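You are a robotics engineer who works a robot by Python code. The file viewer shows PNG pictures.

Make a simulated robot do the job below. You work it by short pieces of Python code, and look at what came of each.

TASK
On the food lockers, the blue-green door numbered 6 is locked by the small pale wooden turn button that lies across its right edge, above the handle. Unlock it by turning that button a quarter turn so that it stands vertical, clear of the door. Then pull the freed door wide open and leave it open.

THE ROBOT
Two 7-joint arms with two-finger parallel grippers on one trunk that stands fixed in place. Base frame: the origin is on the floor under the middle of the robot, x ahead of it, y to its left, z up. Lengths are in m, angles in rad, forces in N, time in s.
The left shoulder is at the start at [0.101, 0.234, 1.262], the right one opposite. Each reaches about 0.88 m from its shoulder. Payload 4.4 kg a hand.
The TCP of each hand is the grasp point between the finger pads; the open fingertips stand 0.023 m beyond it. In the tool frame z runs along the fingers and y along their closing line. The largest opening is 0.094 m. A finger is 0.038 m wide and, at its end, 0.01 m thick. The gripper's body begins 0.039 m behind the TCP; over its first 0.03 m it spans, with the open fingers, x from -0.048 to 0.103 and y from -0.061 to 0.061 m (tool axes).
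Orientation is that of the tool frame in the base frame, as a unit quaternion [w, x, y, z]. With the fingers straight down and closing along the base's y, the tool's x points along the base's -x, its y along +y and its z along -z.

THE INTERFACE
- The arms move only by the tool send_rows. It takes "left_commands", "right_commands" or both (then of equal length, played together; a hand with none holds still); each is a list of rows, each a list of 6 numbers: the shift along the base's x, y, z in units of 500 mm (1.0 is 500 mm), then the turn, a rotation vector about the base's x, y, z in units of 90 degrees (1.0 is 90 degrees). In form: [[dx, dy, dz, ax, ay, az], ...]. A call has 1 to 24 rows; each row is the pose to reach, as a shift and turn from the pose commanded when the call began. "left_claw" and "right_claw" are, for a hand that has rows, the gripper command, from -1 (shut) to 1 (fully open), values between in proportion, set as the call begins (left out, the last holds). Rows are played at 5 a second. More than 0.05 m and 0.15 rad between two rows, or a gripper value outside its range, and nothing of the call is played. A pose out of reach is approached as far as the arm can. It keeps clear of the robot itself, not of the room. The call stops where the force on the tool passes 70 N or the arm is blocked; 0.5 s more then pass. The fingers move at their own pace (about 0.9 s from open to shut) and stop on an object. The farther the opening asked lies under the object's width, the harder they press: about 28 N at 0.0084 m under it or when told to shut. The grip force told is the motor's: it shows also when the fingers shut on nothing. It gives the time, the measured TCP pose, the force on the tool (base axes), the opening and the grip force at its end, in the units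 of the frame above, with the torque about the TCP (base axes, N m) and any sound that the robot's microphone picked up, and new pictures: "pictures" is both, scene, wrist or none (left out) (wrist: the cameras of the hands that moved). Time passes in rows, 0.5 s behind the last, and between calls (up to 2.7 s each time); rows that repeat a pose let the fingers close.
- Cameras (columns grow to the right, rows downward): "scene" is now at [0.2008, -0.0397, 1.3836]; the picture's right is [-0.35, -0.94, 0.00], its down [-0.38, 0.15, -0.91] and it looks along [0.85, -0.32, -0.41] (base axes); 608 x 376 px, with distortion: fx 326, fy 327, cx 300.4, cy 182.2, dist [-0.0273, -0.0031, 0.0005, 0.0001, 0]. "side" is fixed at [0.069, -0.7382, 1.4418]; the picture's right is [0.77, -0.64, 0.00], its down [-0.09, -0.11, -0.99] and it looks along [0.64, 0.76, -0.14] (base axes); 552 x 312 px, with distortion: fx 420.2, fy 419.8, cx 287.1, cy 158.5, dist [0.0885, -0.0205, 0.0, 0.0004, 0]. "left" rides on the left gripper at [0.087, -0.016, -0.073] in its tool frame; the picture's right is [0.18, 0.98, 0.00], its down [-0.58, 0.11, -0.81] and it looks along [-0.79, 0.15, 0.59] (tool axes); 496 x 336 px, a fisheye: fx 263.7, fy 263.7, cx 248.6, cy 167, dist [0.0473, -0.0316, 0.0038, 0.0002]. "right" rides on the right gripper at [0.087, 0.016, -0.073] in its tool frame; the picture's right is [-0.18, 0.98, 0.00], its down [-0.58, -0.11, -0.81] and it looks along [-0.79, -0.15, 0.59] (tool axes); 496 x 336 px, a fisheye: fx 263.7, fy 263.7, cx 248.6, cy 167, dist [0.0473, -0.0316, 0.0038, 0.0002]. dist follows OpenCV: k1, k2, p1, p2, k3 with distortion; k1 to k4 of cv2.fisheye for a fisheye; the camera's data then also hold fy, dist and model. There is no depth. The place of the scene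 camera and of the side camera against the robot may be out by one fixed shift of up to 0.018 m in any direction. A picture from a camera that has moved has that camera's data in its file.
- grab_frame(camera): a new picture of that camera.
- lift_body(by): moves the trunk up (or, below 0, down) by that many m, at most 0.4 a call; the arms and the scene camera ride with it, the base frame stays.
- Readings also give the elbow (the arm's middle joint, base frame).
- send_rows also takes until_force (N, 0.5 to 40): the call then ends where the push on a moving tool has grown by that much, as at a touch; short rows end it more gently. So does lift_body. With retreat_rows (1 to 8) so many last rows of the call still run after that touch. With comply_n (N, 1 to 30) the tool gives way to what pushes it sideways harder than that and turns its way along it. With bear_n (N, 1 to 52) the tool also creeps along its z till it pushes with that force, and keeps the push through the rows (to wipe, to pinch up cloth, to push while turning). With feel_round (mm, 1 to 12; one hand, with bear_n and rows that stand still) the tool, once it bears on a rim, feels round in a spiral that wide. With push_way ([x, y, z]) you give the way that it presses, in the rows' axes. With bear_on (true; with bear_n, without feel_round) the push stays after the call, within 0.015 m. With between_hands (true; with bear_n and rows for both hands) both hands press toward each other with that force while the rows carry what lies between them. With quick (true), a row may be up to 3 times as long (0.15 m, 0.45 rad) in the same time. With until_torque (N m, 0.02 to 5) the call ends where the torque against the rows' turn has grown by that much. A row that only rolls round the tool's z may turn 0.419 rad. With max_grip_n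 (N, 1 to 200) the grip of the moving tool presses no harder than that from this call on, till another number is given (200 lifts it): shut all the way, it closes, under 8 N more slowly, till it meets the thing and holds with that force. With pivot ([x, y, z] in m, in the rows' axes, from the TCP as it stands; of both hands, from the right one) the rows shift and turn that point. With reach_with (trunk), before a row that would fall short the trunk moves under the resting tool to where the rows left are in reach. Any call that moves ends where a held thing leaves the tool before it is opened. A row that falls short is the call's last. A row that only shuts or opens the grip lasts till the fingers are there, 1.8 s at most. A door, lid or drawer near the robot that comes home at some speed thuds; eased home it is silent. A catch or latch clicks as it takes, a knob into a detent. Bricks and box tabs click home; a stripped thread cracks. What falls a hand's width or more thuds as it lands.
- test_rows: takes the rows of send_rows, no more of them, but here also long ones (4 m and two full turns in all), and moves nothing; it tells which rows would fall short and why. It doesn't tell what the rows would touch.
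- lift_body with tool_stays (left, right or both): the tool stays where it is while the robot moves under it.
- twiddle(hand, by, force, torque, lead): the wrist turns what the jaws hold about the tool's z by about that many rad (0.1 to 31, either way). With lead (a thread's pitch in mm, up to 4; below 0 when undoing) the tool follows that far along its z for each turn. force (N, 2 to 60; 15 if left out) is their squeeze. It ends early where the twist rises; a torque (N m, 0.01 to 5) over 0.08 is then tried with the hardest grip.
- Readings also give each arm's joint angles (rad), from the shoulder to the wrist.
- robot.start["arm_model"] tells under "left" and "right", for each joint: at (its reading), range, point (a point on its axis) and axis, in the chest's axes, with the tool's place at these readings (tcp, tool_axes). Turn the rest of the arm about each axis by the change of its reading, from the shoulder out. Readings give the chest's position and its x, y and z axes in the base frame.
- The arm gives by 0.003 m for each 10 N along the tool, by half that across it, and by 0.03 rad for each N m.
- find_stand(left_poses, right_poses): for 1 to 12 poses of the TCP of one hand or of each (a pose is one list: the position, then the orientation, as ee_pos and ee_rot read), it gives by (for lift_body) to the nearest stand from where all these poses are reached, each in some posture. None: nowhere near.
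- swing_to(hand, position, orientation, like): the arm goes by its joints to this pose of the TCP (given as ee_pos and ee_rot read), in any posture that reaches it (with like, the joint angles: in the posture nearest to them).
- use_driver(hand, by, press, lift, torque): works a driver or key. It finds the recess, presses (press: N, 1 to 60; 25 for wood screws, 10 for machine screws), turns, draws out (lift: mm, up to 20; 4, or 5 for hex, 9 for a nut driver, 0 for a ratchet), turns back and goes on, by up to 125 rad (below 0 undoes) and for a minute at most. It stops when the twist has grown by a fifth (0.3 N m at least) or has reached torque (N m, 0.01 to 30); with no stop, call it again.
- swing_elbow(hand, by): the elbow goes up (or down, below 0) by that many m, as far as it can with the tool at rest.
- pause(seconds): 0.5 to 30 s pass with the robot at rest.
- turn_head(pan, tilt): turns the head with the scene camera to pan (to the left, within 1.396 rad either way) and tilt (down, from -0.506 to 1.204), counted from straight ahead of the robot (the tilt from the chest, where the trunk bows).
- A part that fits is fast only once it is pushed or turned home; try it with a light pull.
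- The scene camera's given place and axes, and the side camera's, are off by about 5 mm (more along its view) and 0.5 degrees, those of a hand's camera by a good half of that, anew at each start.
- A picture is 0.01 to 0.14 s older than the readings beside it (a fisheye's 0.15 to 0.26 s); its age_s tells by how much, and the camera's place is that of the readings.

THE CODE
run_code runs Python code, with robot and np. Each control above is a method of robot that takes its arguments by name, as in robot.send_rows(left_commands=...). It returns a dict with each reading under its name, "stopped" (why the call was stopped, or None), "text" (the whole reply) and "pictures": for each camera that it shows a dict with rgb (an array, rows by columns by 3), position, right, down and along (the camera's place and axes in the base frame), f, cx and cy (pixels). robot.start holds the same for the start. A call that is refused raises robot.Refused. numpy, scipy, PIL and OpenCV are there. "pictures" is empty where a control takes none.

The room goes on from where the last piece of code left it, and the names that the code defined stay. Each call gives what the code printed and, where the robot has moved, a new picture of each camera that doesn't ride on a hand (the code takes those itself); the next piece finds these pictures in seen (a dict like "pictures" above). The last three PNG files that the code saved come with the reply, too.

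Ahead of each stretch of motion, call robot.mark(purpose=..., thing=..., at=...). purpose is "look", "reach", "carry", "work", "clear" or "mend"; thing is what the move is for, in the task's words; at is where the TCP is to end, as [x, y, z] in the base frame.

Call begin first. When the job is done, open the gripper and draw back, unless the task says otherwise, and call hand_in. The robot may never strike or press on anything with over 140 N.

Request:
begin()

```text
The code runs in /workdir/runs/start0.
time: 0.0
left_ee_pos: [0.4596, -0.0231, 1.4496]
left_ee_rot: [0.0, 0.0, 1.0, -0.002]
left_wrist_force: [0.4, -0.8, -0.6]
left_ft_torque: [0.01, 0.07, -0.01]
left_width: 0.094
left_finger_force: 0.1
left_joint angles: [2.26, 0.752, -1.173, 1.539, 2.222, -1.869, 1.443]
left_elbow: [0.3927, 0.2956, 1.4896]
right_ee_pos: [0.3362, -0.3131, 1.4876]
right_ee_rot: [0.0, 0.001, 1.0, 0.0]
right_wrist_force: [-0.7, -0.2, 0.5]
right_ft_torque: [0.03, 0.03, 0.02]
right_width: 0.0938
right_finger_force: 0.0
right_joint angles: [0.272, 2.304, 0.639, 1.817, -0.576, 1.955, -2.402]
right_elbow: [0.0937, -0.5087, 1.4946]
trunk travel left (down, up): [-0.241, 0.147]
chest position: [0.0605, -0.0004, 1.2337]
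chest axes: [[0.9931, -0.0004, -0.1174], [0.0004, 1.0, 0.0], [0.1174, 0.0, 0.9931]]
head pan, tilt: [-0.361, 0.422]
at 0 s; pictures: scene, side
```

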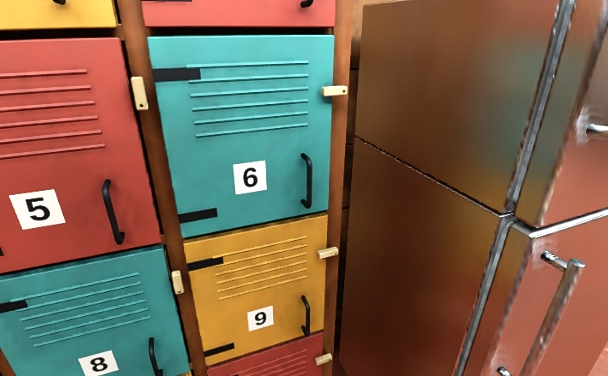

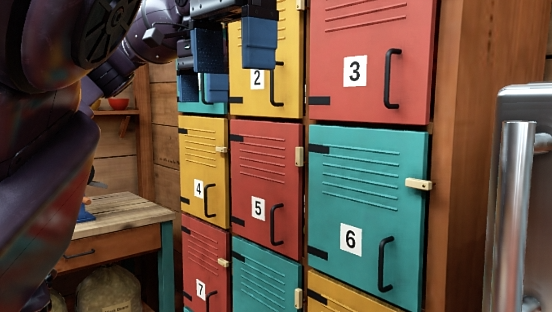

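```python
import cv2, json
from PIL import Image
print(robot.start.keys())
for k,v in robot.start.items():
    if k not in('pictures','text'): print(k,v)
P=robot.start['pictures']
for n,p in P.items():
    print(n,{k:v for k,v in p.items() if k!='rgb'})
    Image.fromarray(p['rgb']).resize((p['rgb'].shape[1]*3,p['rgb'].shape[0]*3),Image.LANCZOS).save(n+'.png')
```

```text
dict_keys(['stopped', 'text', 'time', 'left_ee_pos', 'left_ee_rot', 'left_wrist_force', 'left_ft_torque', 'left_width', 'left_finger_force', 'left_joint angles', 'left_elbow', 'right_ee_pos', 'right_ee_rot', 'right_wrist_force', 'right_ft_torque', 'right_width', 'right_finger_force', 'right_joint angles', 'right_elbow', 'trunk travel left (down, up)', 'chest position', 'chest axes', 'head pan, tilt', 'pictures', 'arm_model'])
stopped None
time 0.0
left_ee_pos [0.4596, -0.0231, 1.4496]
left_ee_rot [0.0, 0.0, 1.0, -0.002]
left_wrist_force [0.4, -0.8, -0.6]
left_ft_torque [0.01, 0.07, -0.01]
left_width 0.094
left_finger_force 0.1
left_joint angles [2.26, 0.752, -1.173, 1.539, 2.222, -1.869, 1.443]
left_elbow [0.3927, 0.2956, 1.4896]
right_ee_pos [0.3362, -0.3131, 1.4876]
right_ee_rot [0.0, 0.001, 1.0, 0.0]
right_wrist_force [-0.7, -0.2, 0.5]
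right_ft_torque [0.03, 0.03, 0.02]
right_width 0.0938
right_finger_force 0.0
right_joint angles [0.272, 2.304, 0.639, 1.817, -0.576, 1.955, -2.402]
right_elbow [0.0937, -0.5087, 1.4946]
trunk travel left (down, up) [-0.241, 0.147]
chest position [0.0605, -0.0004, 1.2337]
chest axes [[0.9931, -0.0004, -0.1174], [0.0004, 1.0, 0.0], [0.1174, 0.0, 0.9931]]
head pan, tilt [-0.361, 0.422]
arm_model {'left': {'at': [2.2595, 0.75206, -1.17304, 1.53868, 2.22215, -1.86855, 1.44286], 'range': [[-1.15192, 2.96706], [-0.40143, 2.56563], [-2.56563, 2.56563], [0.03491, 2.51327], [-2.86234, 2.86234], [-2.00713, 2.00713], [-3.00197, 3.00197]], 'point': [[0.02, 0.1708, 0.0], [0.0369, 0.2342, 0.0341], [0.1149, 0.2621, 0.11], [0.299, 0.2969, 0.296], [0.3305, 0.2009, 0.351], [0.351, -0.0218, 0.4231], [0.3575, -0.0219, 0.3684]], 'axis': [[0.0, -0.9553, -0.2955], [-0.6355, -0.2282, 0.7376], [-0.6945, -0.2484, -0.6752], [0.7165, -0.1543, -0.6803], [-0.087, 0.9478, -0.3067], [-0.9848, -0.1283, -0.117], [-0.1181, 0.0009, 0.993]], 'slides': [False, False, False, False, False, False, False], 'tcp': [0.3701, -0.022, 0.2622], 'tool_axes': [[-0.993, -0.0008, -0.1181], [-0.0007, 1.0, -0.001], [0.1181, -0.0009, -0.993]]}, 'right': {'at': [0.27297, 2.30418, 0.63862, 1.81654, -0.57526, 1.95459, -2.40087], 'range': [[-1.15192, 2.96706], [-0.40143, 2.56563], [-2.56563, 2.56563], [0.03491, 2.51327], [-2.86234, 2.86234], [-2.00713, 2.00713], [-3.00197, 3.00197]], 'point': [[0.02, -0.1708, 0.0], [0.0259, -0.2445, 0.0008], [0.0132, -0.3285, 0.0743], [0.0034, -0.5099, 0.2658], [0.0751, -0.4602, 0.3408], [0.2245, -0.3133, 0.4471], [0.231, -0.3133, 0.3925]], 'axis': [[0.0, -0.9553, 0.2955], [-0.963, -0.0797, -0.2576], [-0.1132, -0.7475, 0.6545], [-0.7705, 0.482, 0.4171], [0.636, 0.6253, 0.4523], [-0.6698, 0.7383,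 -0.0789], [0.1172, 0.0002, -0.9931]], 'slides': [False, False, False, False, False, False, False], 'tcp': [0.2435, -0.3132, 0.2862], 'tool_axes': [[-0.9931, 0.0005, -0.1172], [0.0004, 1.0, 0.0003], [0.1172, 0.0002, -0.9931]]}}
scene {'position': array([ 0.2008, -0.0397,  1.3836]), 'right': array([-0.3539, -0.9353,  0.    ]), 'down': array([-0.3834,  0.1451, -0.9121]), 'along': array([ 0.8531, -0.3228, -0.4099]), 'f': 326.0, 'cx': 300.4, 'cy': 182.2, 'fy': 327.0, 'dist': array([-0.0273, -0.0031,  0.0005,  0.0001,  0.    ]), 'model': 'radial', 'age_s': 0.116}
right {'position': array([ 0.2479, -0.2969,  1.561 ]), 'right': array([ 0.185 ,  0.9827, -0.0012]), 'down': array([ 0.5808, -0.1084,  0.8068]), 'along': array([ 0.7928, -0.1499, -0.5908]), 'f': 263.7, 'cx': 248.6, 'cy': 167.0, 'fy': 263.7, 'dist': array([ 0.0473, -0.0316,  0.0038,  0.0002]), 'model': 'fisheye', 'age_s': 0.177}
left {'position': array([ 0.3714, -0.0388,  1.5213]), 'right': array([-0.1844,  0.9828, -0.0019]), 'down': array([0.5818, 0.1107, 0.8057]), 'along': array([ 0.7922,  0.1474, -0.5923]), 'f': 263.7, 'cx': 248.6, 'cy': 167.0, 'fy': 263.7, 'dist': array([ 0.0473, -0.0316,  0.0038,  0.0002]), 'model': 'fisheye', 'age_s': 0.211}
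side {'position': array([ 0.069 , -0.7382,  1.4418]), 'right': array([ 0.7655, -0.6435,  0.    ]), 'down': array([-0.0897, -0.1067, -0.9902]), 'along': array([ 0.6372,  0.758 , -0.1394]), 'f': 420.2, 'cx': 287.1, 'cy': 158.5, 'fy': 419.8, 'dist': array([ 0.0885, -0.0205,  0.    ,  0.0004,  0.    ]), 'model': 'radial', 'age_s': 0.125}
at 0 s; pictures: right.png, left.png, side.png
```

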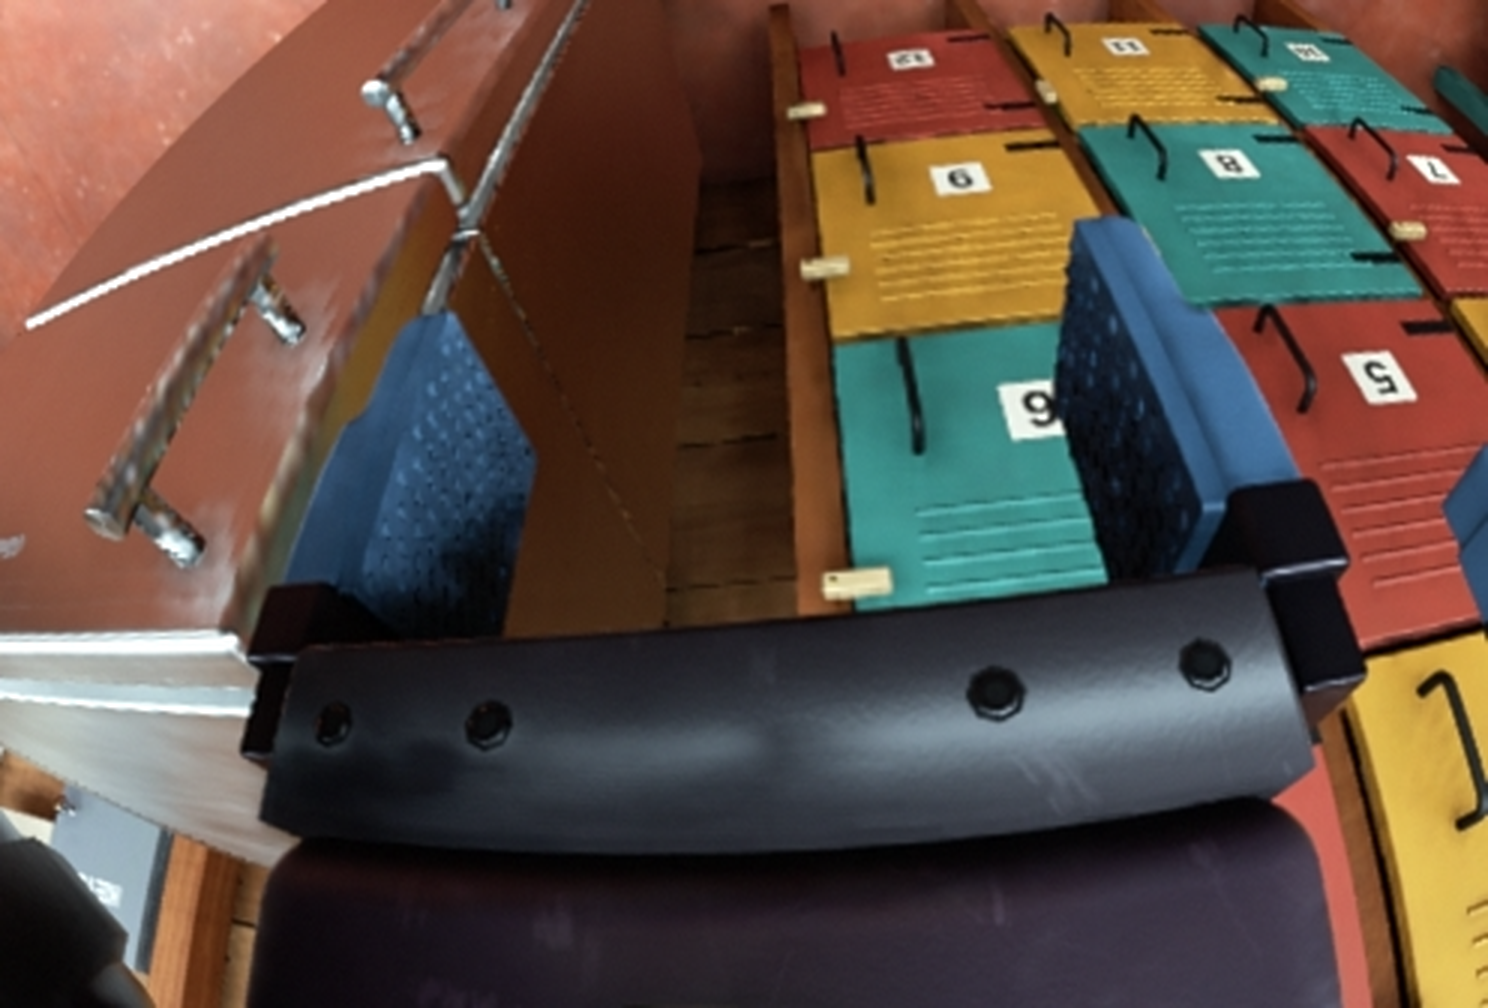

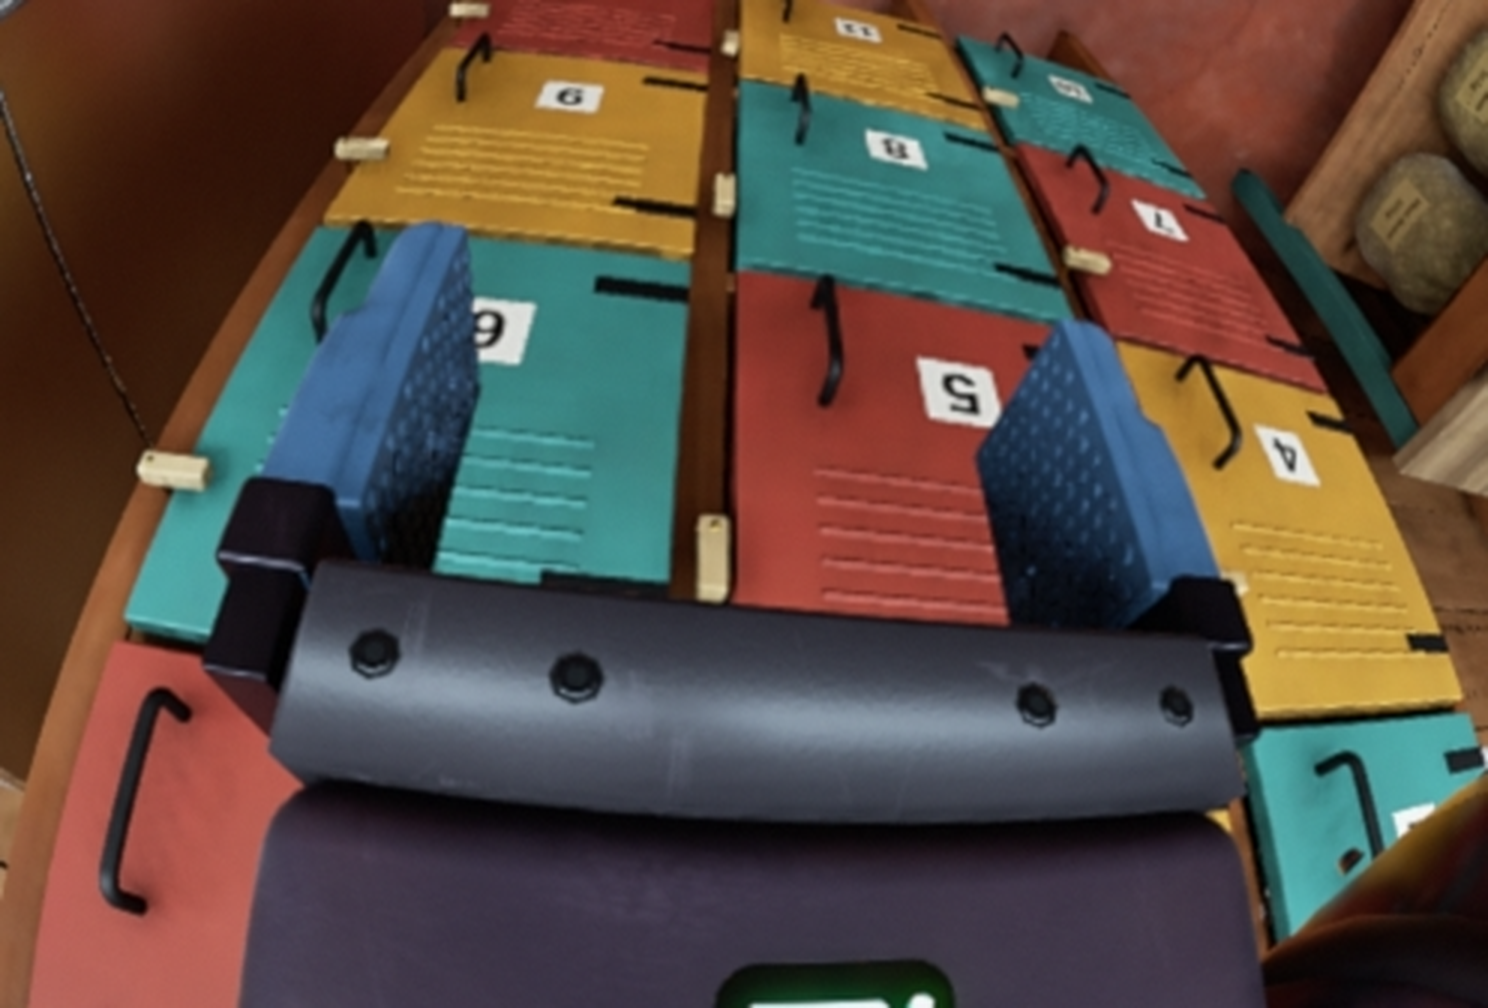

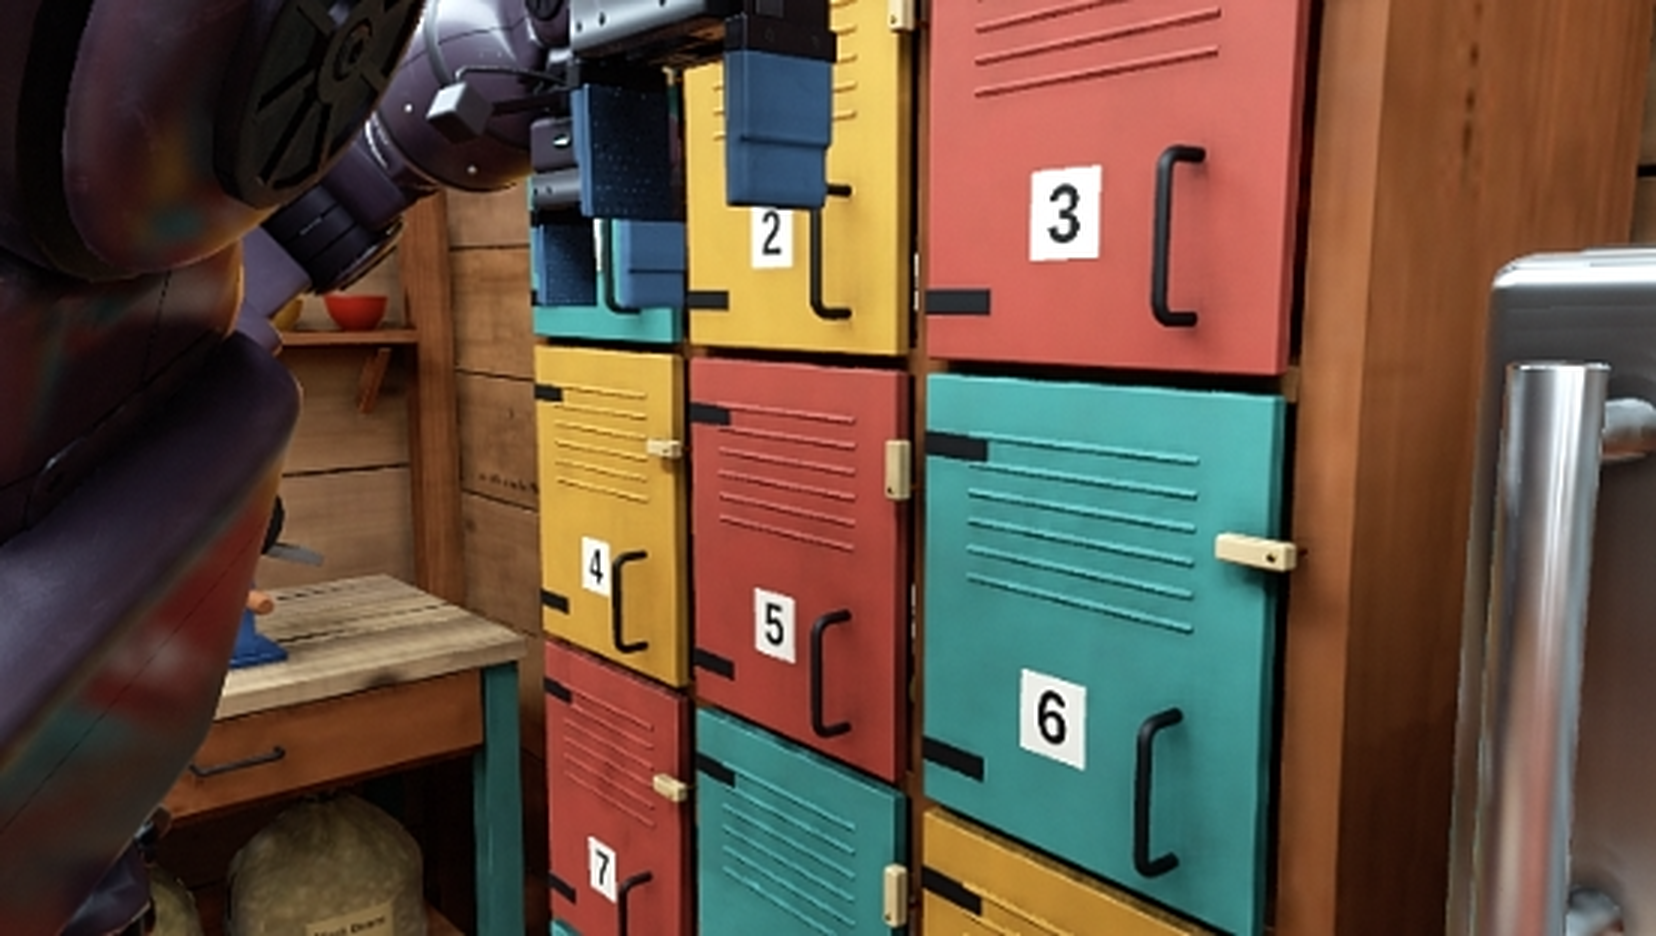

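View /workdir/runs/start0/scene.png

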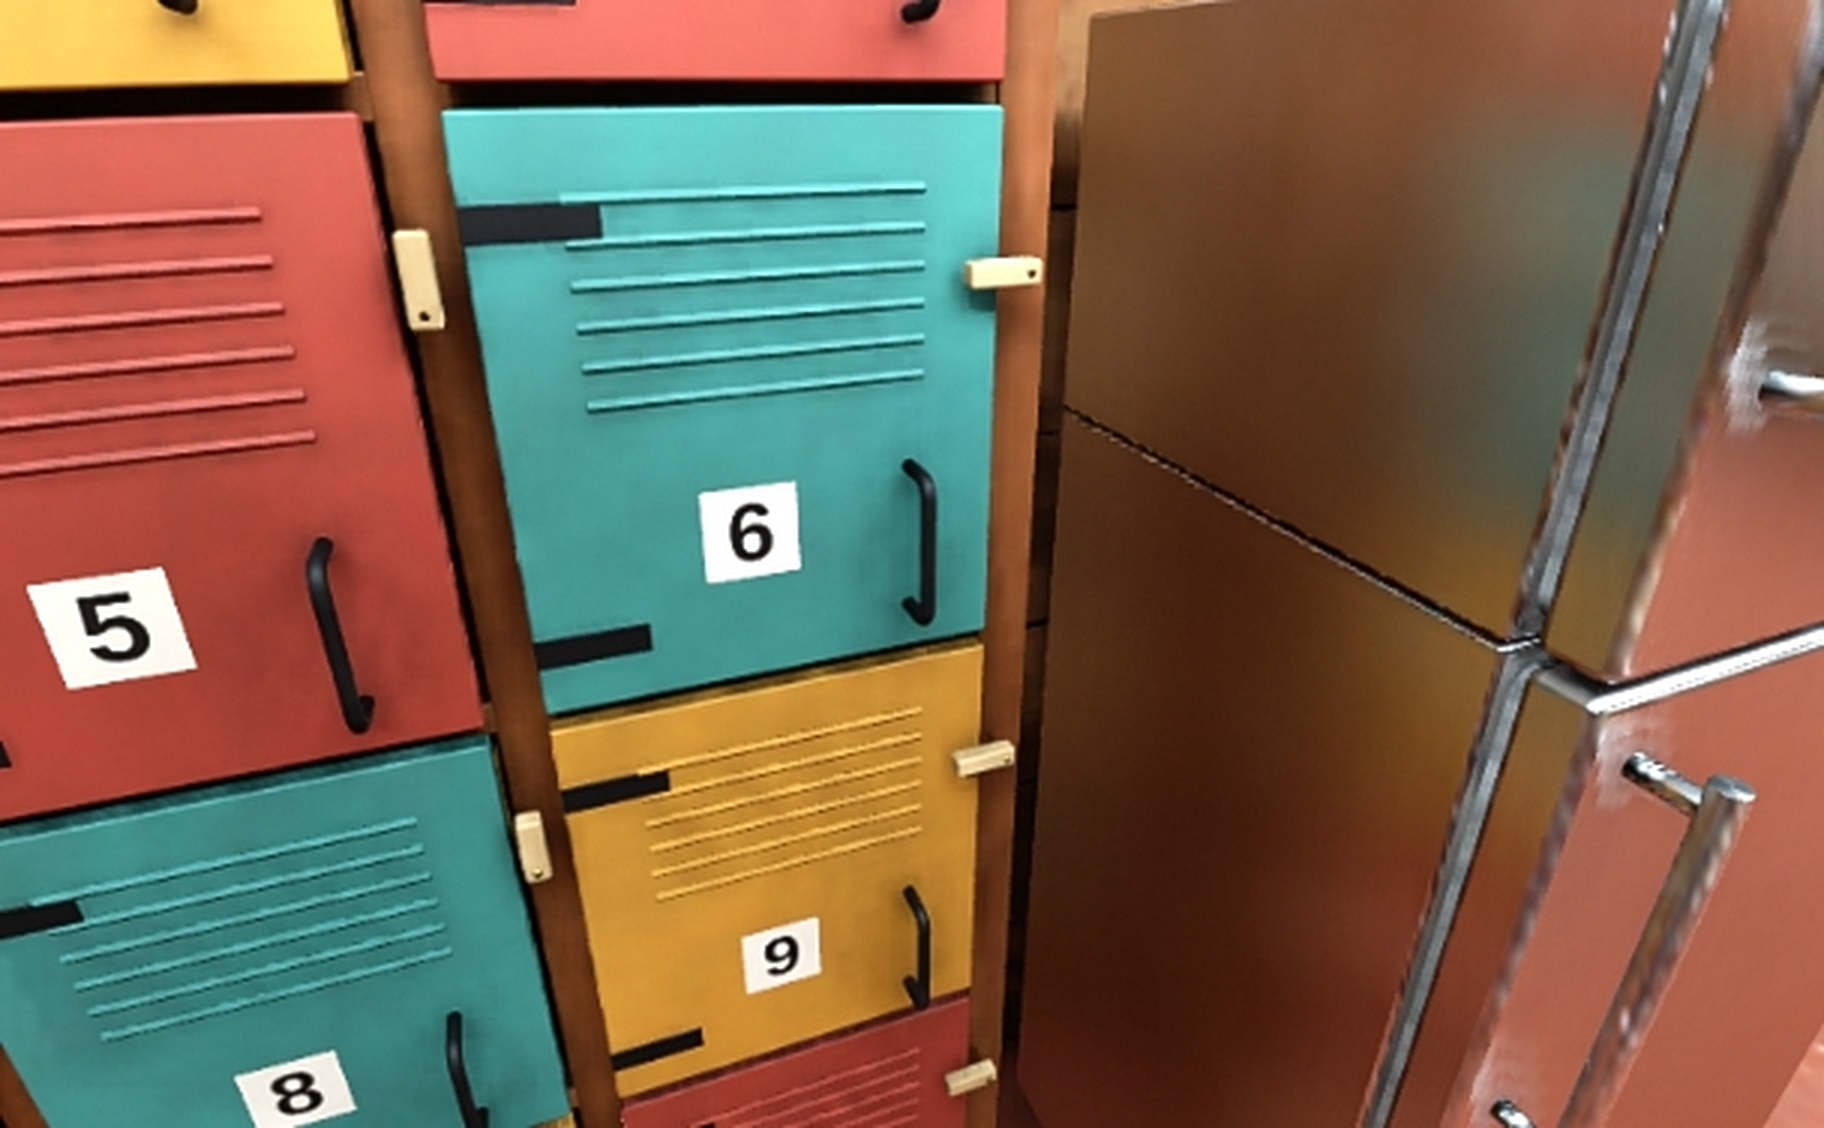

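```python
def ray(p,uv):
    K=np.array([[p['f'],0,p['cx']],[0,p.get('fy',p['f']),p['cy']],[0,0,1]])
    pt=np.array([[uv]],float)
    if p['model']=='fisheye':
        n=cv2.fisheye.undistortPoints(pt,K,np.array(p['dist']))[0,0]
    else:
        n=cv2.undistortPoints(pt,K,np.array(p['dist']))[0,0]
    d=n[0]*np.array(p['right'])+n[1]*np.array(p['down'])+np.array(p['along'])
    return np.array(p['position']),d/np.linalg.norm(d)
def proj(p,X):
    X=np.atleast_2d(X)-np.array(p['position'])
    c=np.stack([X@p['right'],X@p['down'],X@p['along']],1)
    K=np.array([[p['f'],0,p['cx']],[0,p.get('fy',p['f']),p['cy']],[0,0,1]])
    if p['model']=='fisheye':
        uv,_=cv2.fisheye.projectPoints(c[None],np.zeros(3),np.zeros(3),K,np.array(p['dist']))
    else:
        uv,_=cv2.projectPoints(c,np.zeros(3),np.zeros(3),K,np.array(p['dist']))
    return uv.reshape(-1,2)
def tri(obs):
    A=np.zeros((3,3));b=np.zeros(3)
    for p,uv in obs:
        o,d=ray(p,uv);M=np.eye(3)-np.outer(d,d);A+=M;b+=M@o
    X=np.linalg.solve(A,b)
    return X,[np.round(proj(p,X)[0]-uv,1) for p,uv in obs]
def crop(p,box,s,name):
    x0,y0,x1,y1=box
    im=cv2.resize(p['rgb'][y0:y1,x0:x1],None,fx=s,fy=s,interpolation=cv2.INTER_CUBIC).copy()
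    step=10 if (x1-x0)<200 else 20
    for x in range((x0//step+1)*step,x1,step):
        X=int((x-x0+.5)*s);cv2.line(im,(X,0),(X,8),(255,255,255),1);cv2.putText(im,str(x),(X-12,20),0,.4,(255,255,255),1)
    for y in range((y0//step+1)*step,y1,step):
        Y=int((y-y0+.5)*s);cv2.line(im,(0,Y),(8,Y),(255,255,255),1);cv2.putText(im,str(y),(10,Y+4),0,.4,(255,255,255),1)
    if name: Image.fromarray(im).save(name)
    return im
f3=lambda u,v:((u+.5)/3-.5,(v+.5)/3-.5)
pts={
'screw':dict(scene=(1031,272),side=(1270,557),right=(833,578),left=(151,459)),
'TR':dict(scene=(1002,108),side=(1272,398),left=(127,620)),
'TL':dict(scene=(444,112),side=(926,376)),
'BR':dict(scene=(983,630),right=(834,346),left=(318,228)),
'BL':dict(scene=(549,714),side=(924,796),left=(691,262)),
'htop':dict(scene=(908,465),side=(1177,715),right=(918,450),left=(320,336)),
'hbot':dict(scene=(908,603),side=(1172,861),left=(370,254)),
'l6TL':dict(scene=(698,492),side=(1021,669),left=(524,364)),
'l6TR':dict(scene=(796,481),side=(1086,686),right=(1011,441)),
'l6BR':dict(scene=(801,568),side=(1084,770),right=(997,385)),
'l6BL':dict(scene=(707,584),side=(1020,749),left=(535,302)),
'screw5':dict(scene=(424,316),side=(893,489),left=(713,521)),
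'5BR':dict(scene=(483,727),side=(893,780),left=(738,270)),
'5BL':dict(side=(693,697),right=(1426,301)),
'l5TR':dict(scene=(163,567),side=(795,599),right=(1365,404),left=(927,421)),
'l5BR':dict(scene=(197,669),side=(795,664),right=(1341,353),left=(917,357)),
}
for k,v in pts.items():
    X,e=tri([(P[c],f3(*uv)) for c,uv in v.items()])
    print(k,np.round(X,4),dict(zip(v,e)))
a=crop(P['scene'],(300,70,360,115),12,None)
b=crop(P['side'],(390,160,450,205),12,None)
c=crop(P['right'],(255,170,315,215),12,None)
d=crop(P['left'],(30,135,90,180),12,None)
Image.fromarray(np.vstack([np.hstack([a,b]),np.hstack([c,d])])).save('btn.png')
```

```text
screw [ 0.723  -0.3248  1.2868] {'scene': array([3.2, 5.3]), 'side': array([-3.5,  1.7]), 'right': array([0.6, 2.5]), 'left': array([-0.9,  5.1])}
TR [ 0.7451 -0.3101  1.3791] {'scene': array([2. , 3.4]), 'side': array([-2.2,  1.7]), 'left': array([-0.5,  5.6])}
TL [ 0.7424 -0.0144  1.383 ] {'scene': array([0.2, 0.6]), 'side': array([-0. , -0.4])}
BR [ 0.7242 -0.303   1.0528] {'scene': array([2.9, 3.3]), 'right': array([2.6, 1.2]), 'left': array([-1.2,  1.7])}
BL [ 0.7346 -0.0171  1.0447] {'scene': array([1.6, 4.3]), 'side': array([-1.8, -0.9]), 'left': array([-1.5,  3.7])}
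htop [ 0.7333 -0.2534  1.1713] {'scene': array([4.2, 5.3]), 'side': array([-4.4,  0.5]), 'right': array([-0.3,  1.4]), 'left': array([-0.2,  6.3])}
hbot [ 0.7382 -0.2531  1.0735] {'scene': array([2.7, 4.4]), 'side': array([-2.5, -1. ]), 'left': array([-0.7,  4.8])}
l6TL [ 0.7363 -0.118   1.1722] {'scene': array([1.5, 4.9]), 'side': array([-2.4, -0.5]), 'left': array([-2.,  5.])}
l6TR [ 0.7405 -0.1781  1.1721] {'scene': array([1.5, 3.3]), 'side': array([-1.6, -0.1]), 'right': array([0. , 3.2])}
l6BR [ 0.7393 -0.1784  1.1128] {'scene': array([1.5, 4.1]), 'side': array([-1.8, -0.8]), 'right': array([-0.3,  3.4])}
l6BL [ 0.7348 -0.12    1.1129] {'scene': array([2.5, 4.7]), 'side': array([-2.2, -0.9]), 'left': array([-1. ,  4.6])}
screw5 [0.7174 0.0054 1.2898] {'scene': array([2.9, 3.3]), 'side': array([-2.7,  1.3]), 'left': array([-1.3,  6.1])}
5BR [0.7334 0.0194 1.0467] {'scene': array([2. , 3.6]), 'side': array([-1.8, -0.6]), 'left': array([-0.9,  3.4])}
5BL [0.7284 0.3109 1.0452] {'side': array([-0.1,  0. ]), 'right': array([-0.1,  0.1])}
l5TR [0.7283 0.1474 1.176 ] {'scene': array([2.2, 3.3]), 'side': array([-1.9, -0. ]), 'right': array([-0. ,  1.4]), 'left': array([-0.7,  1.8])}
l5BR [0.7259 0.1479 1.1178] {'scene': array([1.5, 4. ]), 'side': array([-2.6, -0.5]), 'right': array([-1. ,  1.6]), 'left': array([-0.7,  2.1])}
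at 0 s; pictures: btn.png
```

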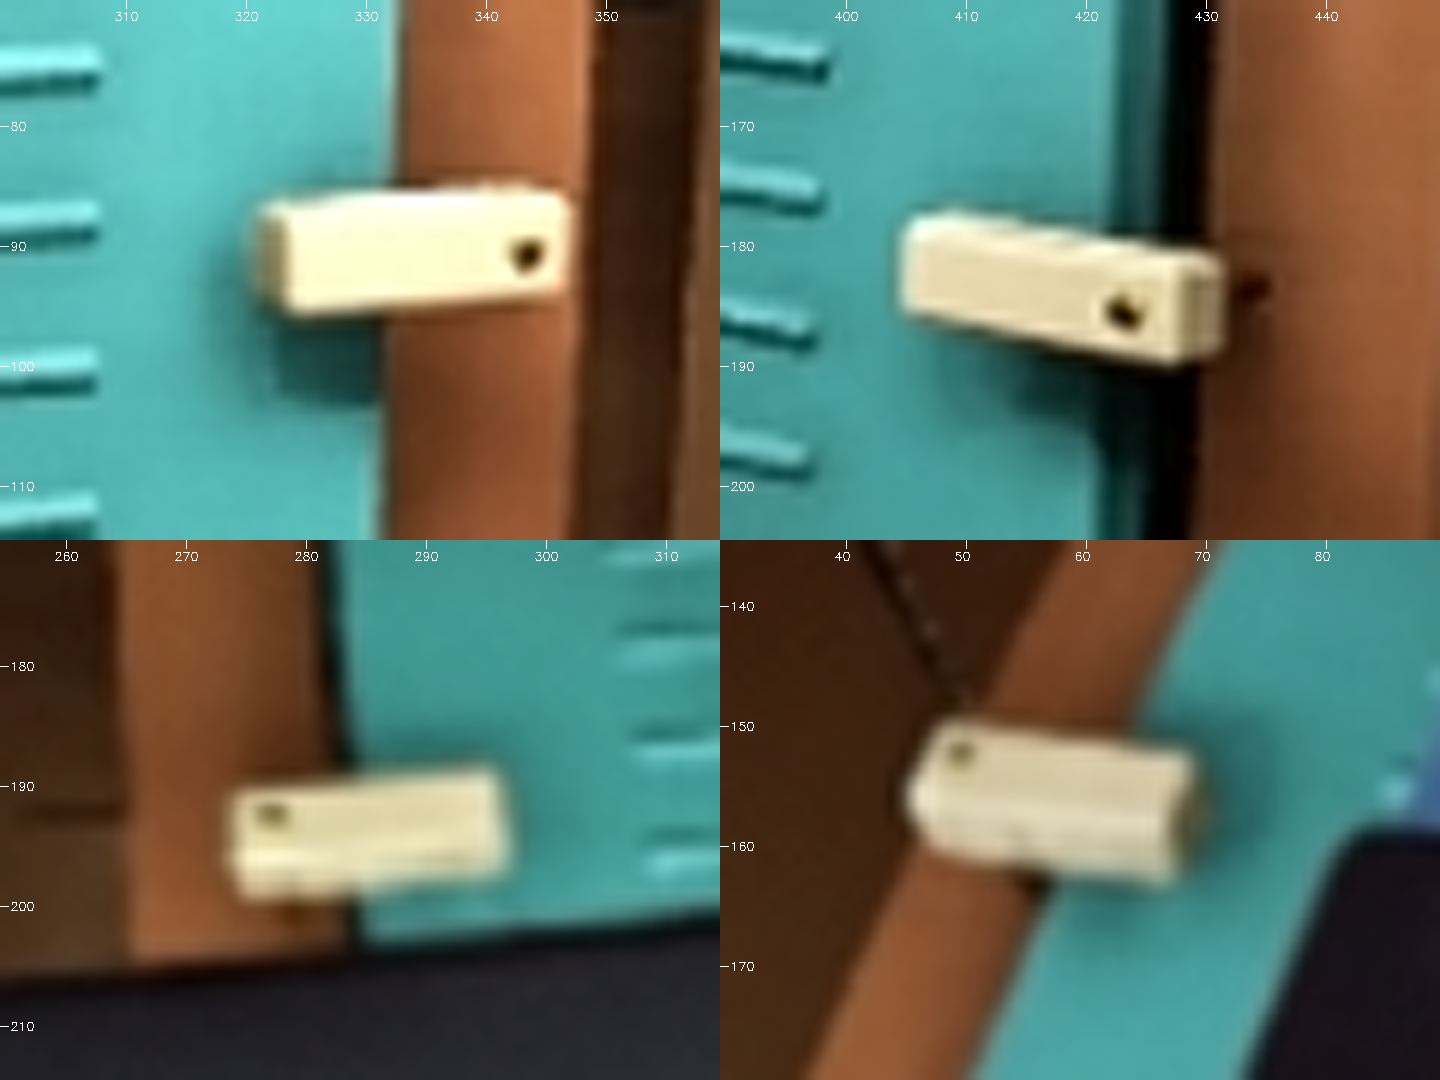

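```python
from scipy.optimize import least_squares
from scipy.spatial.transform import Rotation as Rot
pts.update({
'h5top':dict(scene=(324,543),side=(847,615),right=(1303,408),left=(826,401)),
'h3top':dict(side=(1201,154),left=(142,905)),
'h3bot':dict(scene=(908,13),side=(1193,319),left=(185,714)),
'h2bot':dict(side=(847,313),left=(1320,768),right=(1423,690)),
'h2top':dict(side=(848,190),right=(1460,824)),
'l9':dict(scene=(781,955),right=(961,179),left=(569,97)),
'l8':dict(scene=(296,1092),right=(1229,164),left=(896,149)),
'l5':dict(scene=(114,629),side=(775,626),right=(1379,378),left=(960,393)),
'l4':dict(side=(596,567),left=(1287,455)),
'l7':dict(side=(602,867),left=(1160,220),right=(1433,168)),
'fr_h_top':dict(scene=(1730,789),right=(375,92)),
'fr_h2_top':dict(side=(1557,366),right=(103,520)),
'fr_corner':dict(scene=(1592,708),right=(440,163)),
})
pts['5BL']=dict(side=(693,697),right=(1426,301))
def adj(p,dx):
    q=dict(p);R=Rot.from_rotvec(dx[3:6]).as_matrix()
    q['position']=np.array(p['position'])+dx[:3]
    for k in('right','down','along'):q[k]=R@p[k]
    return q
cams=['scene','side','right','left'];names=list(pts)
onplane=['TR','TL','BR','BL','l6TL','l6TR','l6BR','l6BL','5BR','l5TR','l5BR','l9','l8','l5','l4','l7']
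X0=np.array([tri([(P[c],f3(*uv)) for c,uv in pts[k].items()])[0] for k in names])
def unpack(z):
    sh=z[:3];C={}
    for i,c in enumerate(cams):
        d=z[3+6*i:9+6*i].copy()
        if i<2:d[:3]+=sh
        C[c]=adj(P[c],d)
    return C,z[27:29],z[29:].reshape(-1,3)
def res(z):
    C,pl,X=unpack(z);r=list(z[:3]/.008)
    for i,c in enumerate(cams):
        s=1 if i<2 else .55
        r+=list(z[3+6*i:6+6*i]/(.004*s))+list(z[6+6*i:9+6*i]/(.006*s))
    for k,x in zip(names,X):
        for c,uv in pts[k].items(): r+=list((proj(C[c],x)[0]-f3(*uv))/(.6 if not k.startswith('fr') else 5))
        if k in onplane:r.append((x[0]-pl[0]-pl[1]*x[1])/.001)
    return np.array(r)
z0=np.r_[np.zeros(27),.73,0,X0.ravel()]
s=least_squares(res,z0,loss='soft_l1',x_scale=.01)
C,pl,X=unpack(s.x)
np.set_printoptions(precision=4,suppress=True,linewidth=150)
print(s.cost,s.x[:3],s.x[3:27].reshape(4,6),pl)
for k,x in zip(names,X):print(k,x,[np.round(proj(C[c],x)[0]-f3(*uv),1) for c,uv in pts[k].items()])
```

```text
228.15105433042086 [-0.0069  0.004  -0.0067] [[-0.008  -0.0003 -0.0028  0.0028  0.0049 -0.0052]
 [ 0.0028  0.0013  0.001  -0.0054  0.0028 -0.0045]
 [ 0.0013 -0.0018 -0.0016 -0.0025 -0.0009 -0.0003]
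 [-0.0008  0.0013  0.0026  0.0026 -0.0057  0.0007]] [ 0.7426 -0.0001]
screw [ 0.7248 -0.3272  1.2798] [array([0.2, 0.2]), array([-0. ,  0.2]), array([0.6, 0.1]), array([-0.3,  0.3])]
TR [ 0.7434 -0.3116  1.3723] [array([-0.4, -0.5]), array([-0.1,  0. ]), array([-0.5, -1.1])]
TL [ 0.7423 -0.0127  1.3714] [array([-0.1,  0.2]), array([ 0.4, -0.3])]
BR [ 0.7429 -0.3127  1.0269] [array([ 0.1, -0.3]), array([ 0.2, -0.2]), array([ 0. , -0.3])]
BL [ 0.7427 -0.0124  1.0269] [array([-0.2,  0.1]), array([-0.1, -0. ]), array([-0.4, -0.1])]
htop [ 0.7399 -0.2552  1.1607] [array([ 1.2, -0. ]), array([-0.3,  0. ]), array([-0.3, -0.3]), array([0.9, 2.9])]
hbot [ 0.7412 -0.2543  1.0601] [array([0.4, 0. ]), array([-0.1, -0. ]), array([0.3, 0.2])]
l6TL [ 0.7424 -0.117   1.1591] [array([-0.5,  0.8]), array([ 0.1, -0.3]), array([-0.9,  0.2])]
l6TR [ 0.7425 -0.1787  1.1601] [array([-0.1, -0.4]), array([0.2, 0.3]), array([ 0.1, -0.2])]
l6BR [ 0.7422 -0.1787  1.0993] [array([-0.3,  0.1]), array([0.2, 0. ]), array([-0.1,  0.2])]
l6BL [ 0.7421 -0.1184  1.0978] [array([0.2, 0.5]), array([ 0.4, -0.2]), array([0.3, 0.5])]
screw5 [0.7262 0.011  1.2785] [array([0.5, 0. ]), array([-0.6,  0.6]), array([0.3, 0.9])]
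5BR [0.7427 0.0259 1.0277] [array([ 0. , -0.4]), array([-0.1,  0.3]), array([ 0.2, -0.2])]
5BL [0.7426 0.3284 1.0251] [array([ 0.9, -0.2]), array([ 0.4, -0.8])]
l5TR [0.743  0.1605 1.1589] [array([ 0.2, -0.2]), array([ 0., -0.]), array([0.4, 0.1]), array([ 0.2, -1.2])]
l5BR [0.7426 0.1614 1.0976] [array([-0.2, -0. ]), array([-0.2,  0. ]), array([-0.8,  0.5]), array([-0. , -0.3])]
h5top [0.74   0.0847 1.1604] [array([-0.4,  0.3]), array([-0.5, -0.4]), array([-0.8,  0.5]), array([-0.6, -0.1])]
h3top [ 0.7442 -0.2537  1.5187] [array([-0. ,  0.1]), array([-0. ,  0.1])]
h3bot [ 0.7435 -0.254   1.4188] [array([0.2, 0.2]), array([-0.1, -0.2]), array([0.1, 0.1])]
h2bot [1.9865 1.5918 1.1826] [array([-0.3, 28.4]), array([-26.3,  16.8]), array([47.,  0.])]
h2top [0.7544 0.0985 1.5195] [array([ 0., -0.]), array([ 0., -0.])]
l9 [ 0.7425 -0.1483  0.7706] [array([ 0.1, -0.1]), array([-0.3, -0.1]), array([0.5, 0.1])]
l8 [0.7425 0.1912 0.7702] [array([-0.1,  0. ]), array([-0. ,  0.1]), array([-0.1,  0. ])]
l5 [0.7428 0.1916 1.1284] [array([-0. , -0.2]), array([-0. , -0.4]), array([-0.6, -0.3]), array([ 0.3, -0.3])]
l4 [0.7427 0.5308 1.1277] [array([ 0.1, -0.4]), array([ 0.1, -0.5])]
l7 [0.7423 0.5322 0.7686] [array([0.2, 0.3]), array([ 0.3, -0. ]), array([-0.1,  0.6])]
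fr_h_top [ 0.4117 -0.5995  1.0431] [array([0.3, 0.2]), array([0.4, 0.5])]
fr_h2_top [ 0.4081 -0.5978  1.4163] [array([-0.2,  0.5]), array([-0.5,  0.9])]
fr_corner [ 0.473  -0.5647  1.0652] [array([0.4, 0.3]), array([0.5, 0.6])]
at 0 s; pictures: none, as the robot has not moved
```

```python
for k in('h2bot','h2top'):pts.pop(k)
names=list(pts)
X0=np.array([tri([(C[c],f3(*uv)) for c,uv in pts[k].items()])[0] for k in names])
s=least_squares(res,np.r_[s.x[:29],X0.ravel()],loss='soft_l1',x_scale=.01)
C,pl,X=unpack(s.x);camd=s.x[3:27].reshape(4,6)
print(s.cost,s.x[:3],camd,pl)
for k,x in zip(names,X):print(k,x)
def onx(p,uv,x):
    o,d=ray(p,uv);return o+d*(x-o[0])/d[0]
xs=X[0][0]+.001
print('btn scene',[onx(C['scene'],uv,xs) for uv in[(323.3,86.3),(323.3,95.6),(347,85.6),(346.7,94)]])
print('btn side',[onx(C['side'],uv,xs) for uv in[(404.7,177.8),(404.6,185.3),(427.8,181),(427.5,190)]])
print('handle bar', tri([(C['scene'],f3(927,545)),(C['side'],f3(1143,800))]))
print('handle bar', tri([(C['right'],f3(912,392)),(C['side'],f3(1143,800))]))
a=crop(P['scene'],(285,145,335,215),12,None)
b=crop(P['side'],(360,228,410,298),12,None)
Image.fromarray(np.hstack([a,b])).save('h.png')
```

```text
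32.161501008655556 [-0.008   0.0036 -0.0088] [[-0.0061  0.0003 -0.0006  0.0025  0.0057 -0.0062]
 [ 0.0022  0.0005 -0.0009 -0.0029 -0.0011 -0.0038]
 [ 0.0011 -0.0008 -0.0013 -0.0033  0.0001 -0.0016]
 [-0.0006  0.0005  0.0023  0.0013 -0.0047  0.0029]] [ 0.741 -0.005]
screw [ 0.7247 -0.327   1.2795]
TR [ 0.7432 -0.3114  1.3719]
TL [ 0.7408 -0.0131  1.3713]
BR [ 0.7428 -0.3129  1.0268]
BL [ 0.7411 -0.013   1.0278]
htop [ 0.7392 -0.2553  1.1606]
hbot [ 0.7406 -0.2543  1.0602]
l6TL [ 0.7414 -0.1172  1.1593]
l6TR [ 0.7417 -0.1787  1.1601]
l6BR [ 0.7415 -0.1788  1.0995]
l6BL [ 0.7411 -0.1187  1.0982]
screw5 [0.7247 0.0105 1.2786]
5BR [0.741  0.0251 1.0287]
5BL [0.7392 0.324  1.028 ]
l5TR [0.7407 0.159  1.1599]
l5BR [0.7402 0.1599 1.0989]
h5top [0.738  0.0837 1.1612]
h3top [ 0.744  -0.2533  1.5184]
h3bot [ 0.7431 -0.2537  1.4185]
l9 [ 0.7416 -0.1487  0.7713]
l8 [0.74   0.1893 0.773 ]
l5 [0.7403 0.1898 1.1296]
l4 [0.7385 0.5255 1.1301]
l7 [0.7381 0.5258 0.7739]
fr_h_top [ 0.4112 -0.599   1.0435]
fr_h2_top [ 0.4081 -0.5982  1.4144]
fr_corner [ 0.4725 -0.5643  1.0655]
btn scene [array([ 0.7257, -0.2869,  1.2891]), array([ 0.7257, -0.2874,  1.2729]), array([ 0.7257, -0.3343,  1.2879]), array([ 0.7257, -0.3347,  1.2729])]
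btn side [array([ 0.7257, -0.2885,  1.2874]), array([ 0.7257, -0.289 ,  1.2733]), array([ 0.7257, -0.3352,  1.2885]), array([ 0.7257, -0.3354,  1.2724])]
handle bar (array([ 0.709 , -0.2546,  1.1137]), [array([0.3, 1.7]), array([ 0.5, -1.7])])
handle bar (array([ 0.7198, -0.2505,  1.1098]), [array([ 0.8, -2.1]), array([ 2.2, -1.8])])
at 0 s; pictures: h.png
```

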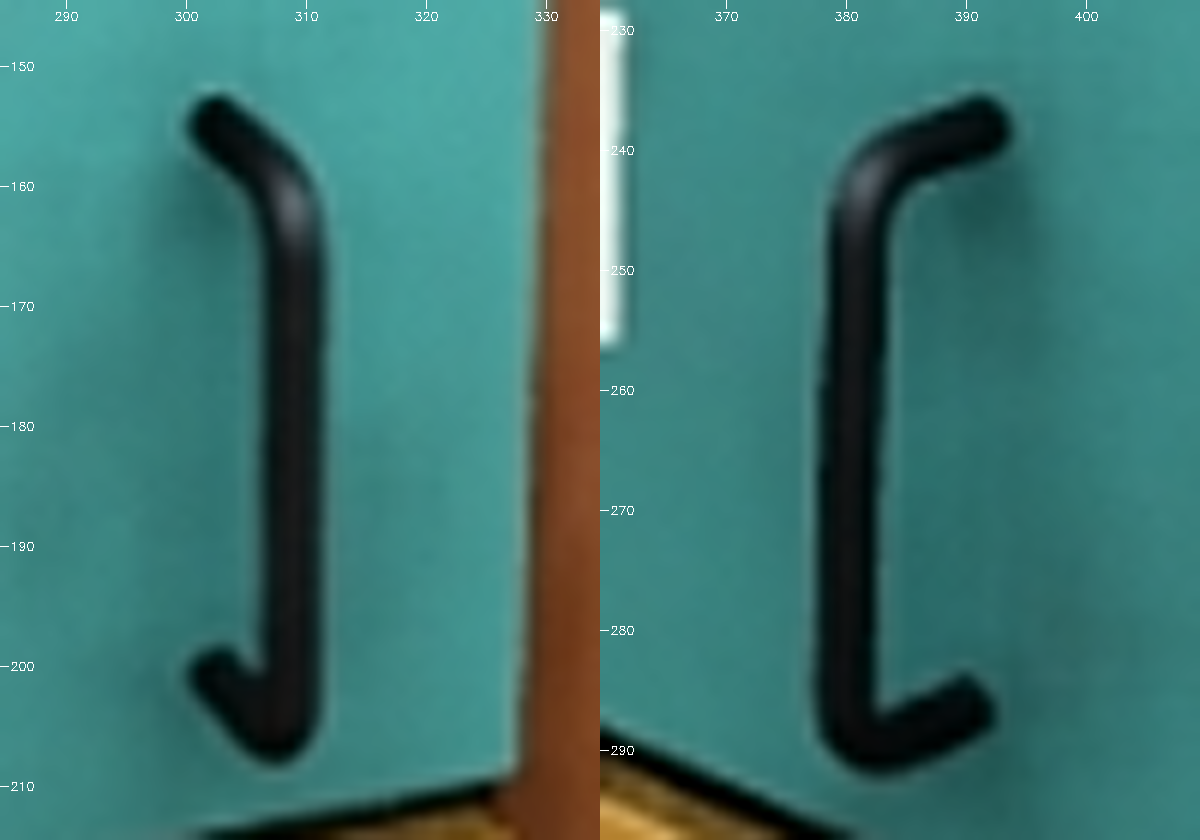

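```python
AM=robot.start['arm_model']
def chest(r): return np.array(r['chest position']),np.array(r['chest axes']).T
cp,cR=chest(robot.start)
def fk(h,q,cp=cp,cR=cR):
    m=AM[h];R=np.eye(3);t=np.zeros(3);ps=[]
    for i in range(7):
        p=np.array(m['point'][i]);a=np.array(m['axis'][i]);a=a/np.linalg.norm(a)
        ps.append(cp+cR@(R@p+t))
        Ri=Rot.from_rotvec(a*(q[i]-m['at'][i])).as_matrix()
        t=t+R@(p-Ri@p);R=R@Ri
    return cp+cR@(R@np.array(m['tcp'])+t),cR@R@np.array(m['tool_axes']).T,np.array(ps)
def q2R(q):return Rot.from_quat([q[1],q[2],q[3],q[0]]).as_matrix()
def R2q(R):
    x=Rot.from_matrix(R).as_quat();return [float(x[3]),float(x[0]),float(x[1]),float(x[2])]
for h in('left','right'):
    p,R,ps=fk(h,robot.start[h+'_joint angles']);print(p,R,ps,sep='\n')
def ik(h,p,R,q0,w=.003):
    rg=np.array(AM[h]['range'])
    def f(q):
        a,b,_=fk(h,q);return np.r_[(a-p),.3*Rot.from_matrix(b@R.T).as_rotvec(),w*(q-q0)]
    s=least_squares(f,np.clip(q0,rg[:,0]+.031,rg[:,1]-.031),bounds=(rg[:,0]+.03,rg[:,1]-.03))
    return s.x,np.linalg.norm(s.fun[:6])
def frame(z,x):
    z=np.array(z,float);x=np.array(x,float);return np.stack([x,np.cross(z,x),z],1)
def rv(v):return Rot.from_rotvec(np.array(v,float)).as_matrix()
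def interp(p0,R0,p1,R1,n):
    w=Rot.from_matrix(R1@R0.T).as_rotvec()
    return [(p0+(p1-p0)*t,rv(w*t)@R0) for t in np.linspace(0,1,n+1)[1:]]
def follow(h,q,path,every=3):
    for i,(p,R) in enumerate(path):
        q,e=ik(h,p,R,np.array(q))
        if i%every==every-1 or i==len(path)-1:print(i,np.round(p,3),np.round(q,2),round(e,4),'elbow',np.round(fk(h,q)[2][3],3))
    return q
def torows(path,p0,R0):
    return [[float(v) for v in np.r_[(p-p0)/.5,Rot.from_matrix(R@R0.T).as_rotvec()/(np.pi/2)]] for p,R in path]
pR0=np.array(robot.start['right_ee_pos']);RR0=q2R(robot.start['right_ee_rot'])
pL0=np.array(robot.start['left_ee_pos']);RL0=q2R(robot.start['left_ee_rot'])
for nm,xa in(('A',[0,-1,0]),('B',[0,1,0])):
    Rg=frame([1,0,0],xa);print(nm)
    pre=np.array([.655,-.32,1.28]);g=np.array([.716,-.32,1.28])
    path=interp(pR0,RR0,pre,Rg,15)+interp(pre,Rg,g,Rg,3)+interp(g,Rg,g,rv([np.pi/2,0,0])@Rg,6)
    q=follow('right',robot.start['right_joint angles'],path)
    print(robot.test_rows(right_commands=torows(path,pR0,RR0))['text'])
```

```text
[ 0.4586 -0.0226  1.4508]
[[-1.     -0.0001  0.0013]
 [-0.0001  1.     -0.0003]
 [-0.0013 -0.0003 -1.    ]]
[[ 0.0804  0.1704  1.2314]
 [ 0.1012  0.2338  1.2632]
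 [ 0.1876  0.2616  1.3295]
 [ 0.3922  0.2963  1.4927]
 [ 0.4298  0.2003  1.5436]
 [ 0.4584 -0.0225  1.6128]
 [ 0.4585 -0.0225  1.5577]]
[ 0.3359 -0.3138  1.489 ]
[[-1.     -0.0002 -0.0009]
 [-0.0002  1.     -0.0008]
 [ 0.0009 -0.0007 -1.    ]]
[[ 0.0803 -0.1712  1.2314]
 [ 0.0862 -0.2449  1.2315]
 [ 0.0822 -0.3289  1.3059]
 [ 0.095  -0.5103  1.4972]
 [ 0.1751 -0.4606  1.5632]
 [ 0.3361 -0.3137  1.6511]
 [ 0.3361 -0.3138  1.5961]]
A
2 [ 0.4   -0.314  1.446] [ 0.17  2.33  0.66  1.94 -0.93  1.72 -2.66] 0.0 elbow [ 0.109 -0.504  1.503]
5 [ 0.464 -0.316  1.405] [ 0.08  2.34  0.64  2.08 -1.32  1.44 -2.79] 0.0 elbow [ 0.125 -0.502  1.502]
8 [ 0.527 -0.317  1.363] [-0.07  2.35  0.58  2.18 -1.8   1.15 -2.77] 0.0 elbow [ 0.149 -0.499  1.499]
11 [ 0.591 -0.319  1.322] [-0.32  2.38  0.57  2.18 -2.47  0.95 -2.6 ] 0.0 elbow [ 0.192 -0.496  1.486]
14 [ 0.655 -0.32   1.28 ] [-1.12  2.27  1.31  2.   -2.83  0.83 -2.95] 0.0446 elbow [ 0.239 -0.54   1.389]
17 [ 0.716 -0.32   1.28 ] [-1.12  2.4   1.27  1.77 -2.83  0.73 -2.92] 0.0447 elbow [ 0.28  -0.51   1.393]
20 [ 0.716 -0.32   1.28 ] [-1.12  2.4   1.27  1.77 -2.83  0.73 -2.14] 0.0447 elbow [ 0.28  -0.51   1.393]
23 [ 0.716 -0.32   1.28 ] [-1.12  2.4   1.26  1.77 -2.83  0.73 -1.35] 0.0447 elbow [ 0.28  -0.51   1.393]
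right hand would fall short: row 14, 15, 16, 17, 18, 19, 20, 21, 22, 23, 24 (row 14: joint 5 at its end (1 is at the shoulder); short by 0.006 m and 0.035 rad; another posture of the arm reaches the last pose; with reach_with the robot looks for a place from which the rows are in reach)
B
2 [ 0.4   -0.314  1.446] [ 0.26  2.18  0.58  1.91 -0.73  1.57 -2.18] 0.0 elbow [ 0.106 -0.542  1.46 ]
5 [ 0.464 -0.316  1.405] [ 0.23  2.05  0.51  2.03 -0.98  1.17 -1.9 ] 0.0 elbow [ 0.116 -0.568  1.42 ]
8 [ 0.527 -0.317  1.363] [ 0.12  2.04  0.41  2.13 -1.39  0.71 -1.45] 0.0 elbow [ 0.124 -0.573  1.409]
11 [ 0.591 -0.319  1.322] [-0.4   2.14  0.66  2.13 -2.49  0.49 -0.25] 0.0001 elbow [ 0.164 -0.555  1.424]
14 [ 0.655 -0.32   1.28 ] [-1.12  2.27  1.31  2.   -2.83  0.83  0.19] 0.0446 elbow [ 0.239 -0.54   1.389]
17 [ 0.716 -0.32   1.28 ] [-1.12  2.4   1.26  1.77 -2.83  0.73  0.22] 0.0448 elbow [ 0.28  -0.51   1.393]
20 [ 0.716 -0.32   1.28 ] [-1.12  2.4   1.26  1.77 -2.83  0.73  1.01] 0.0448 elbow [ 0.28  -0.51   1.393]
23 [ 0.716 -0.32   1.28 ] [-1.12  2.4   1.26  1.77 -2.83  0.73  1.79] 0.0447 elbow [ 0.28  -0.51   1.393]
right hand would fall short: row 14, 15, 16, 17, 18, 19, 20, 21, 22, 23, 24 (row 14: joint 1, 5 at its end (1 is at the shoulder); short by 0.01 m and 0.052 rad; another posture of the arm reaches the last pose; with reach_with the robot looks for a place from which the rows are in reach)
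at 0 s; pictures: scene, side
```

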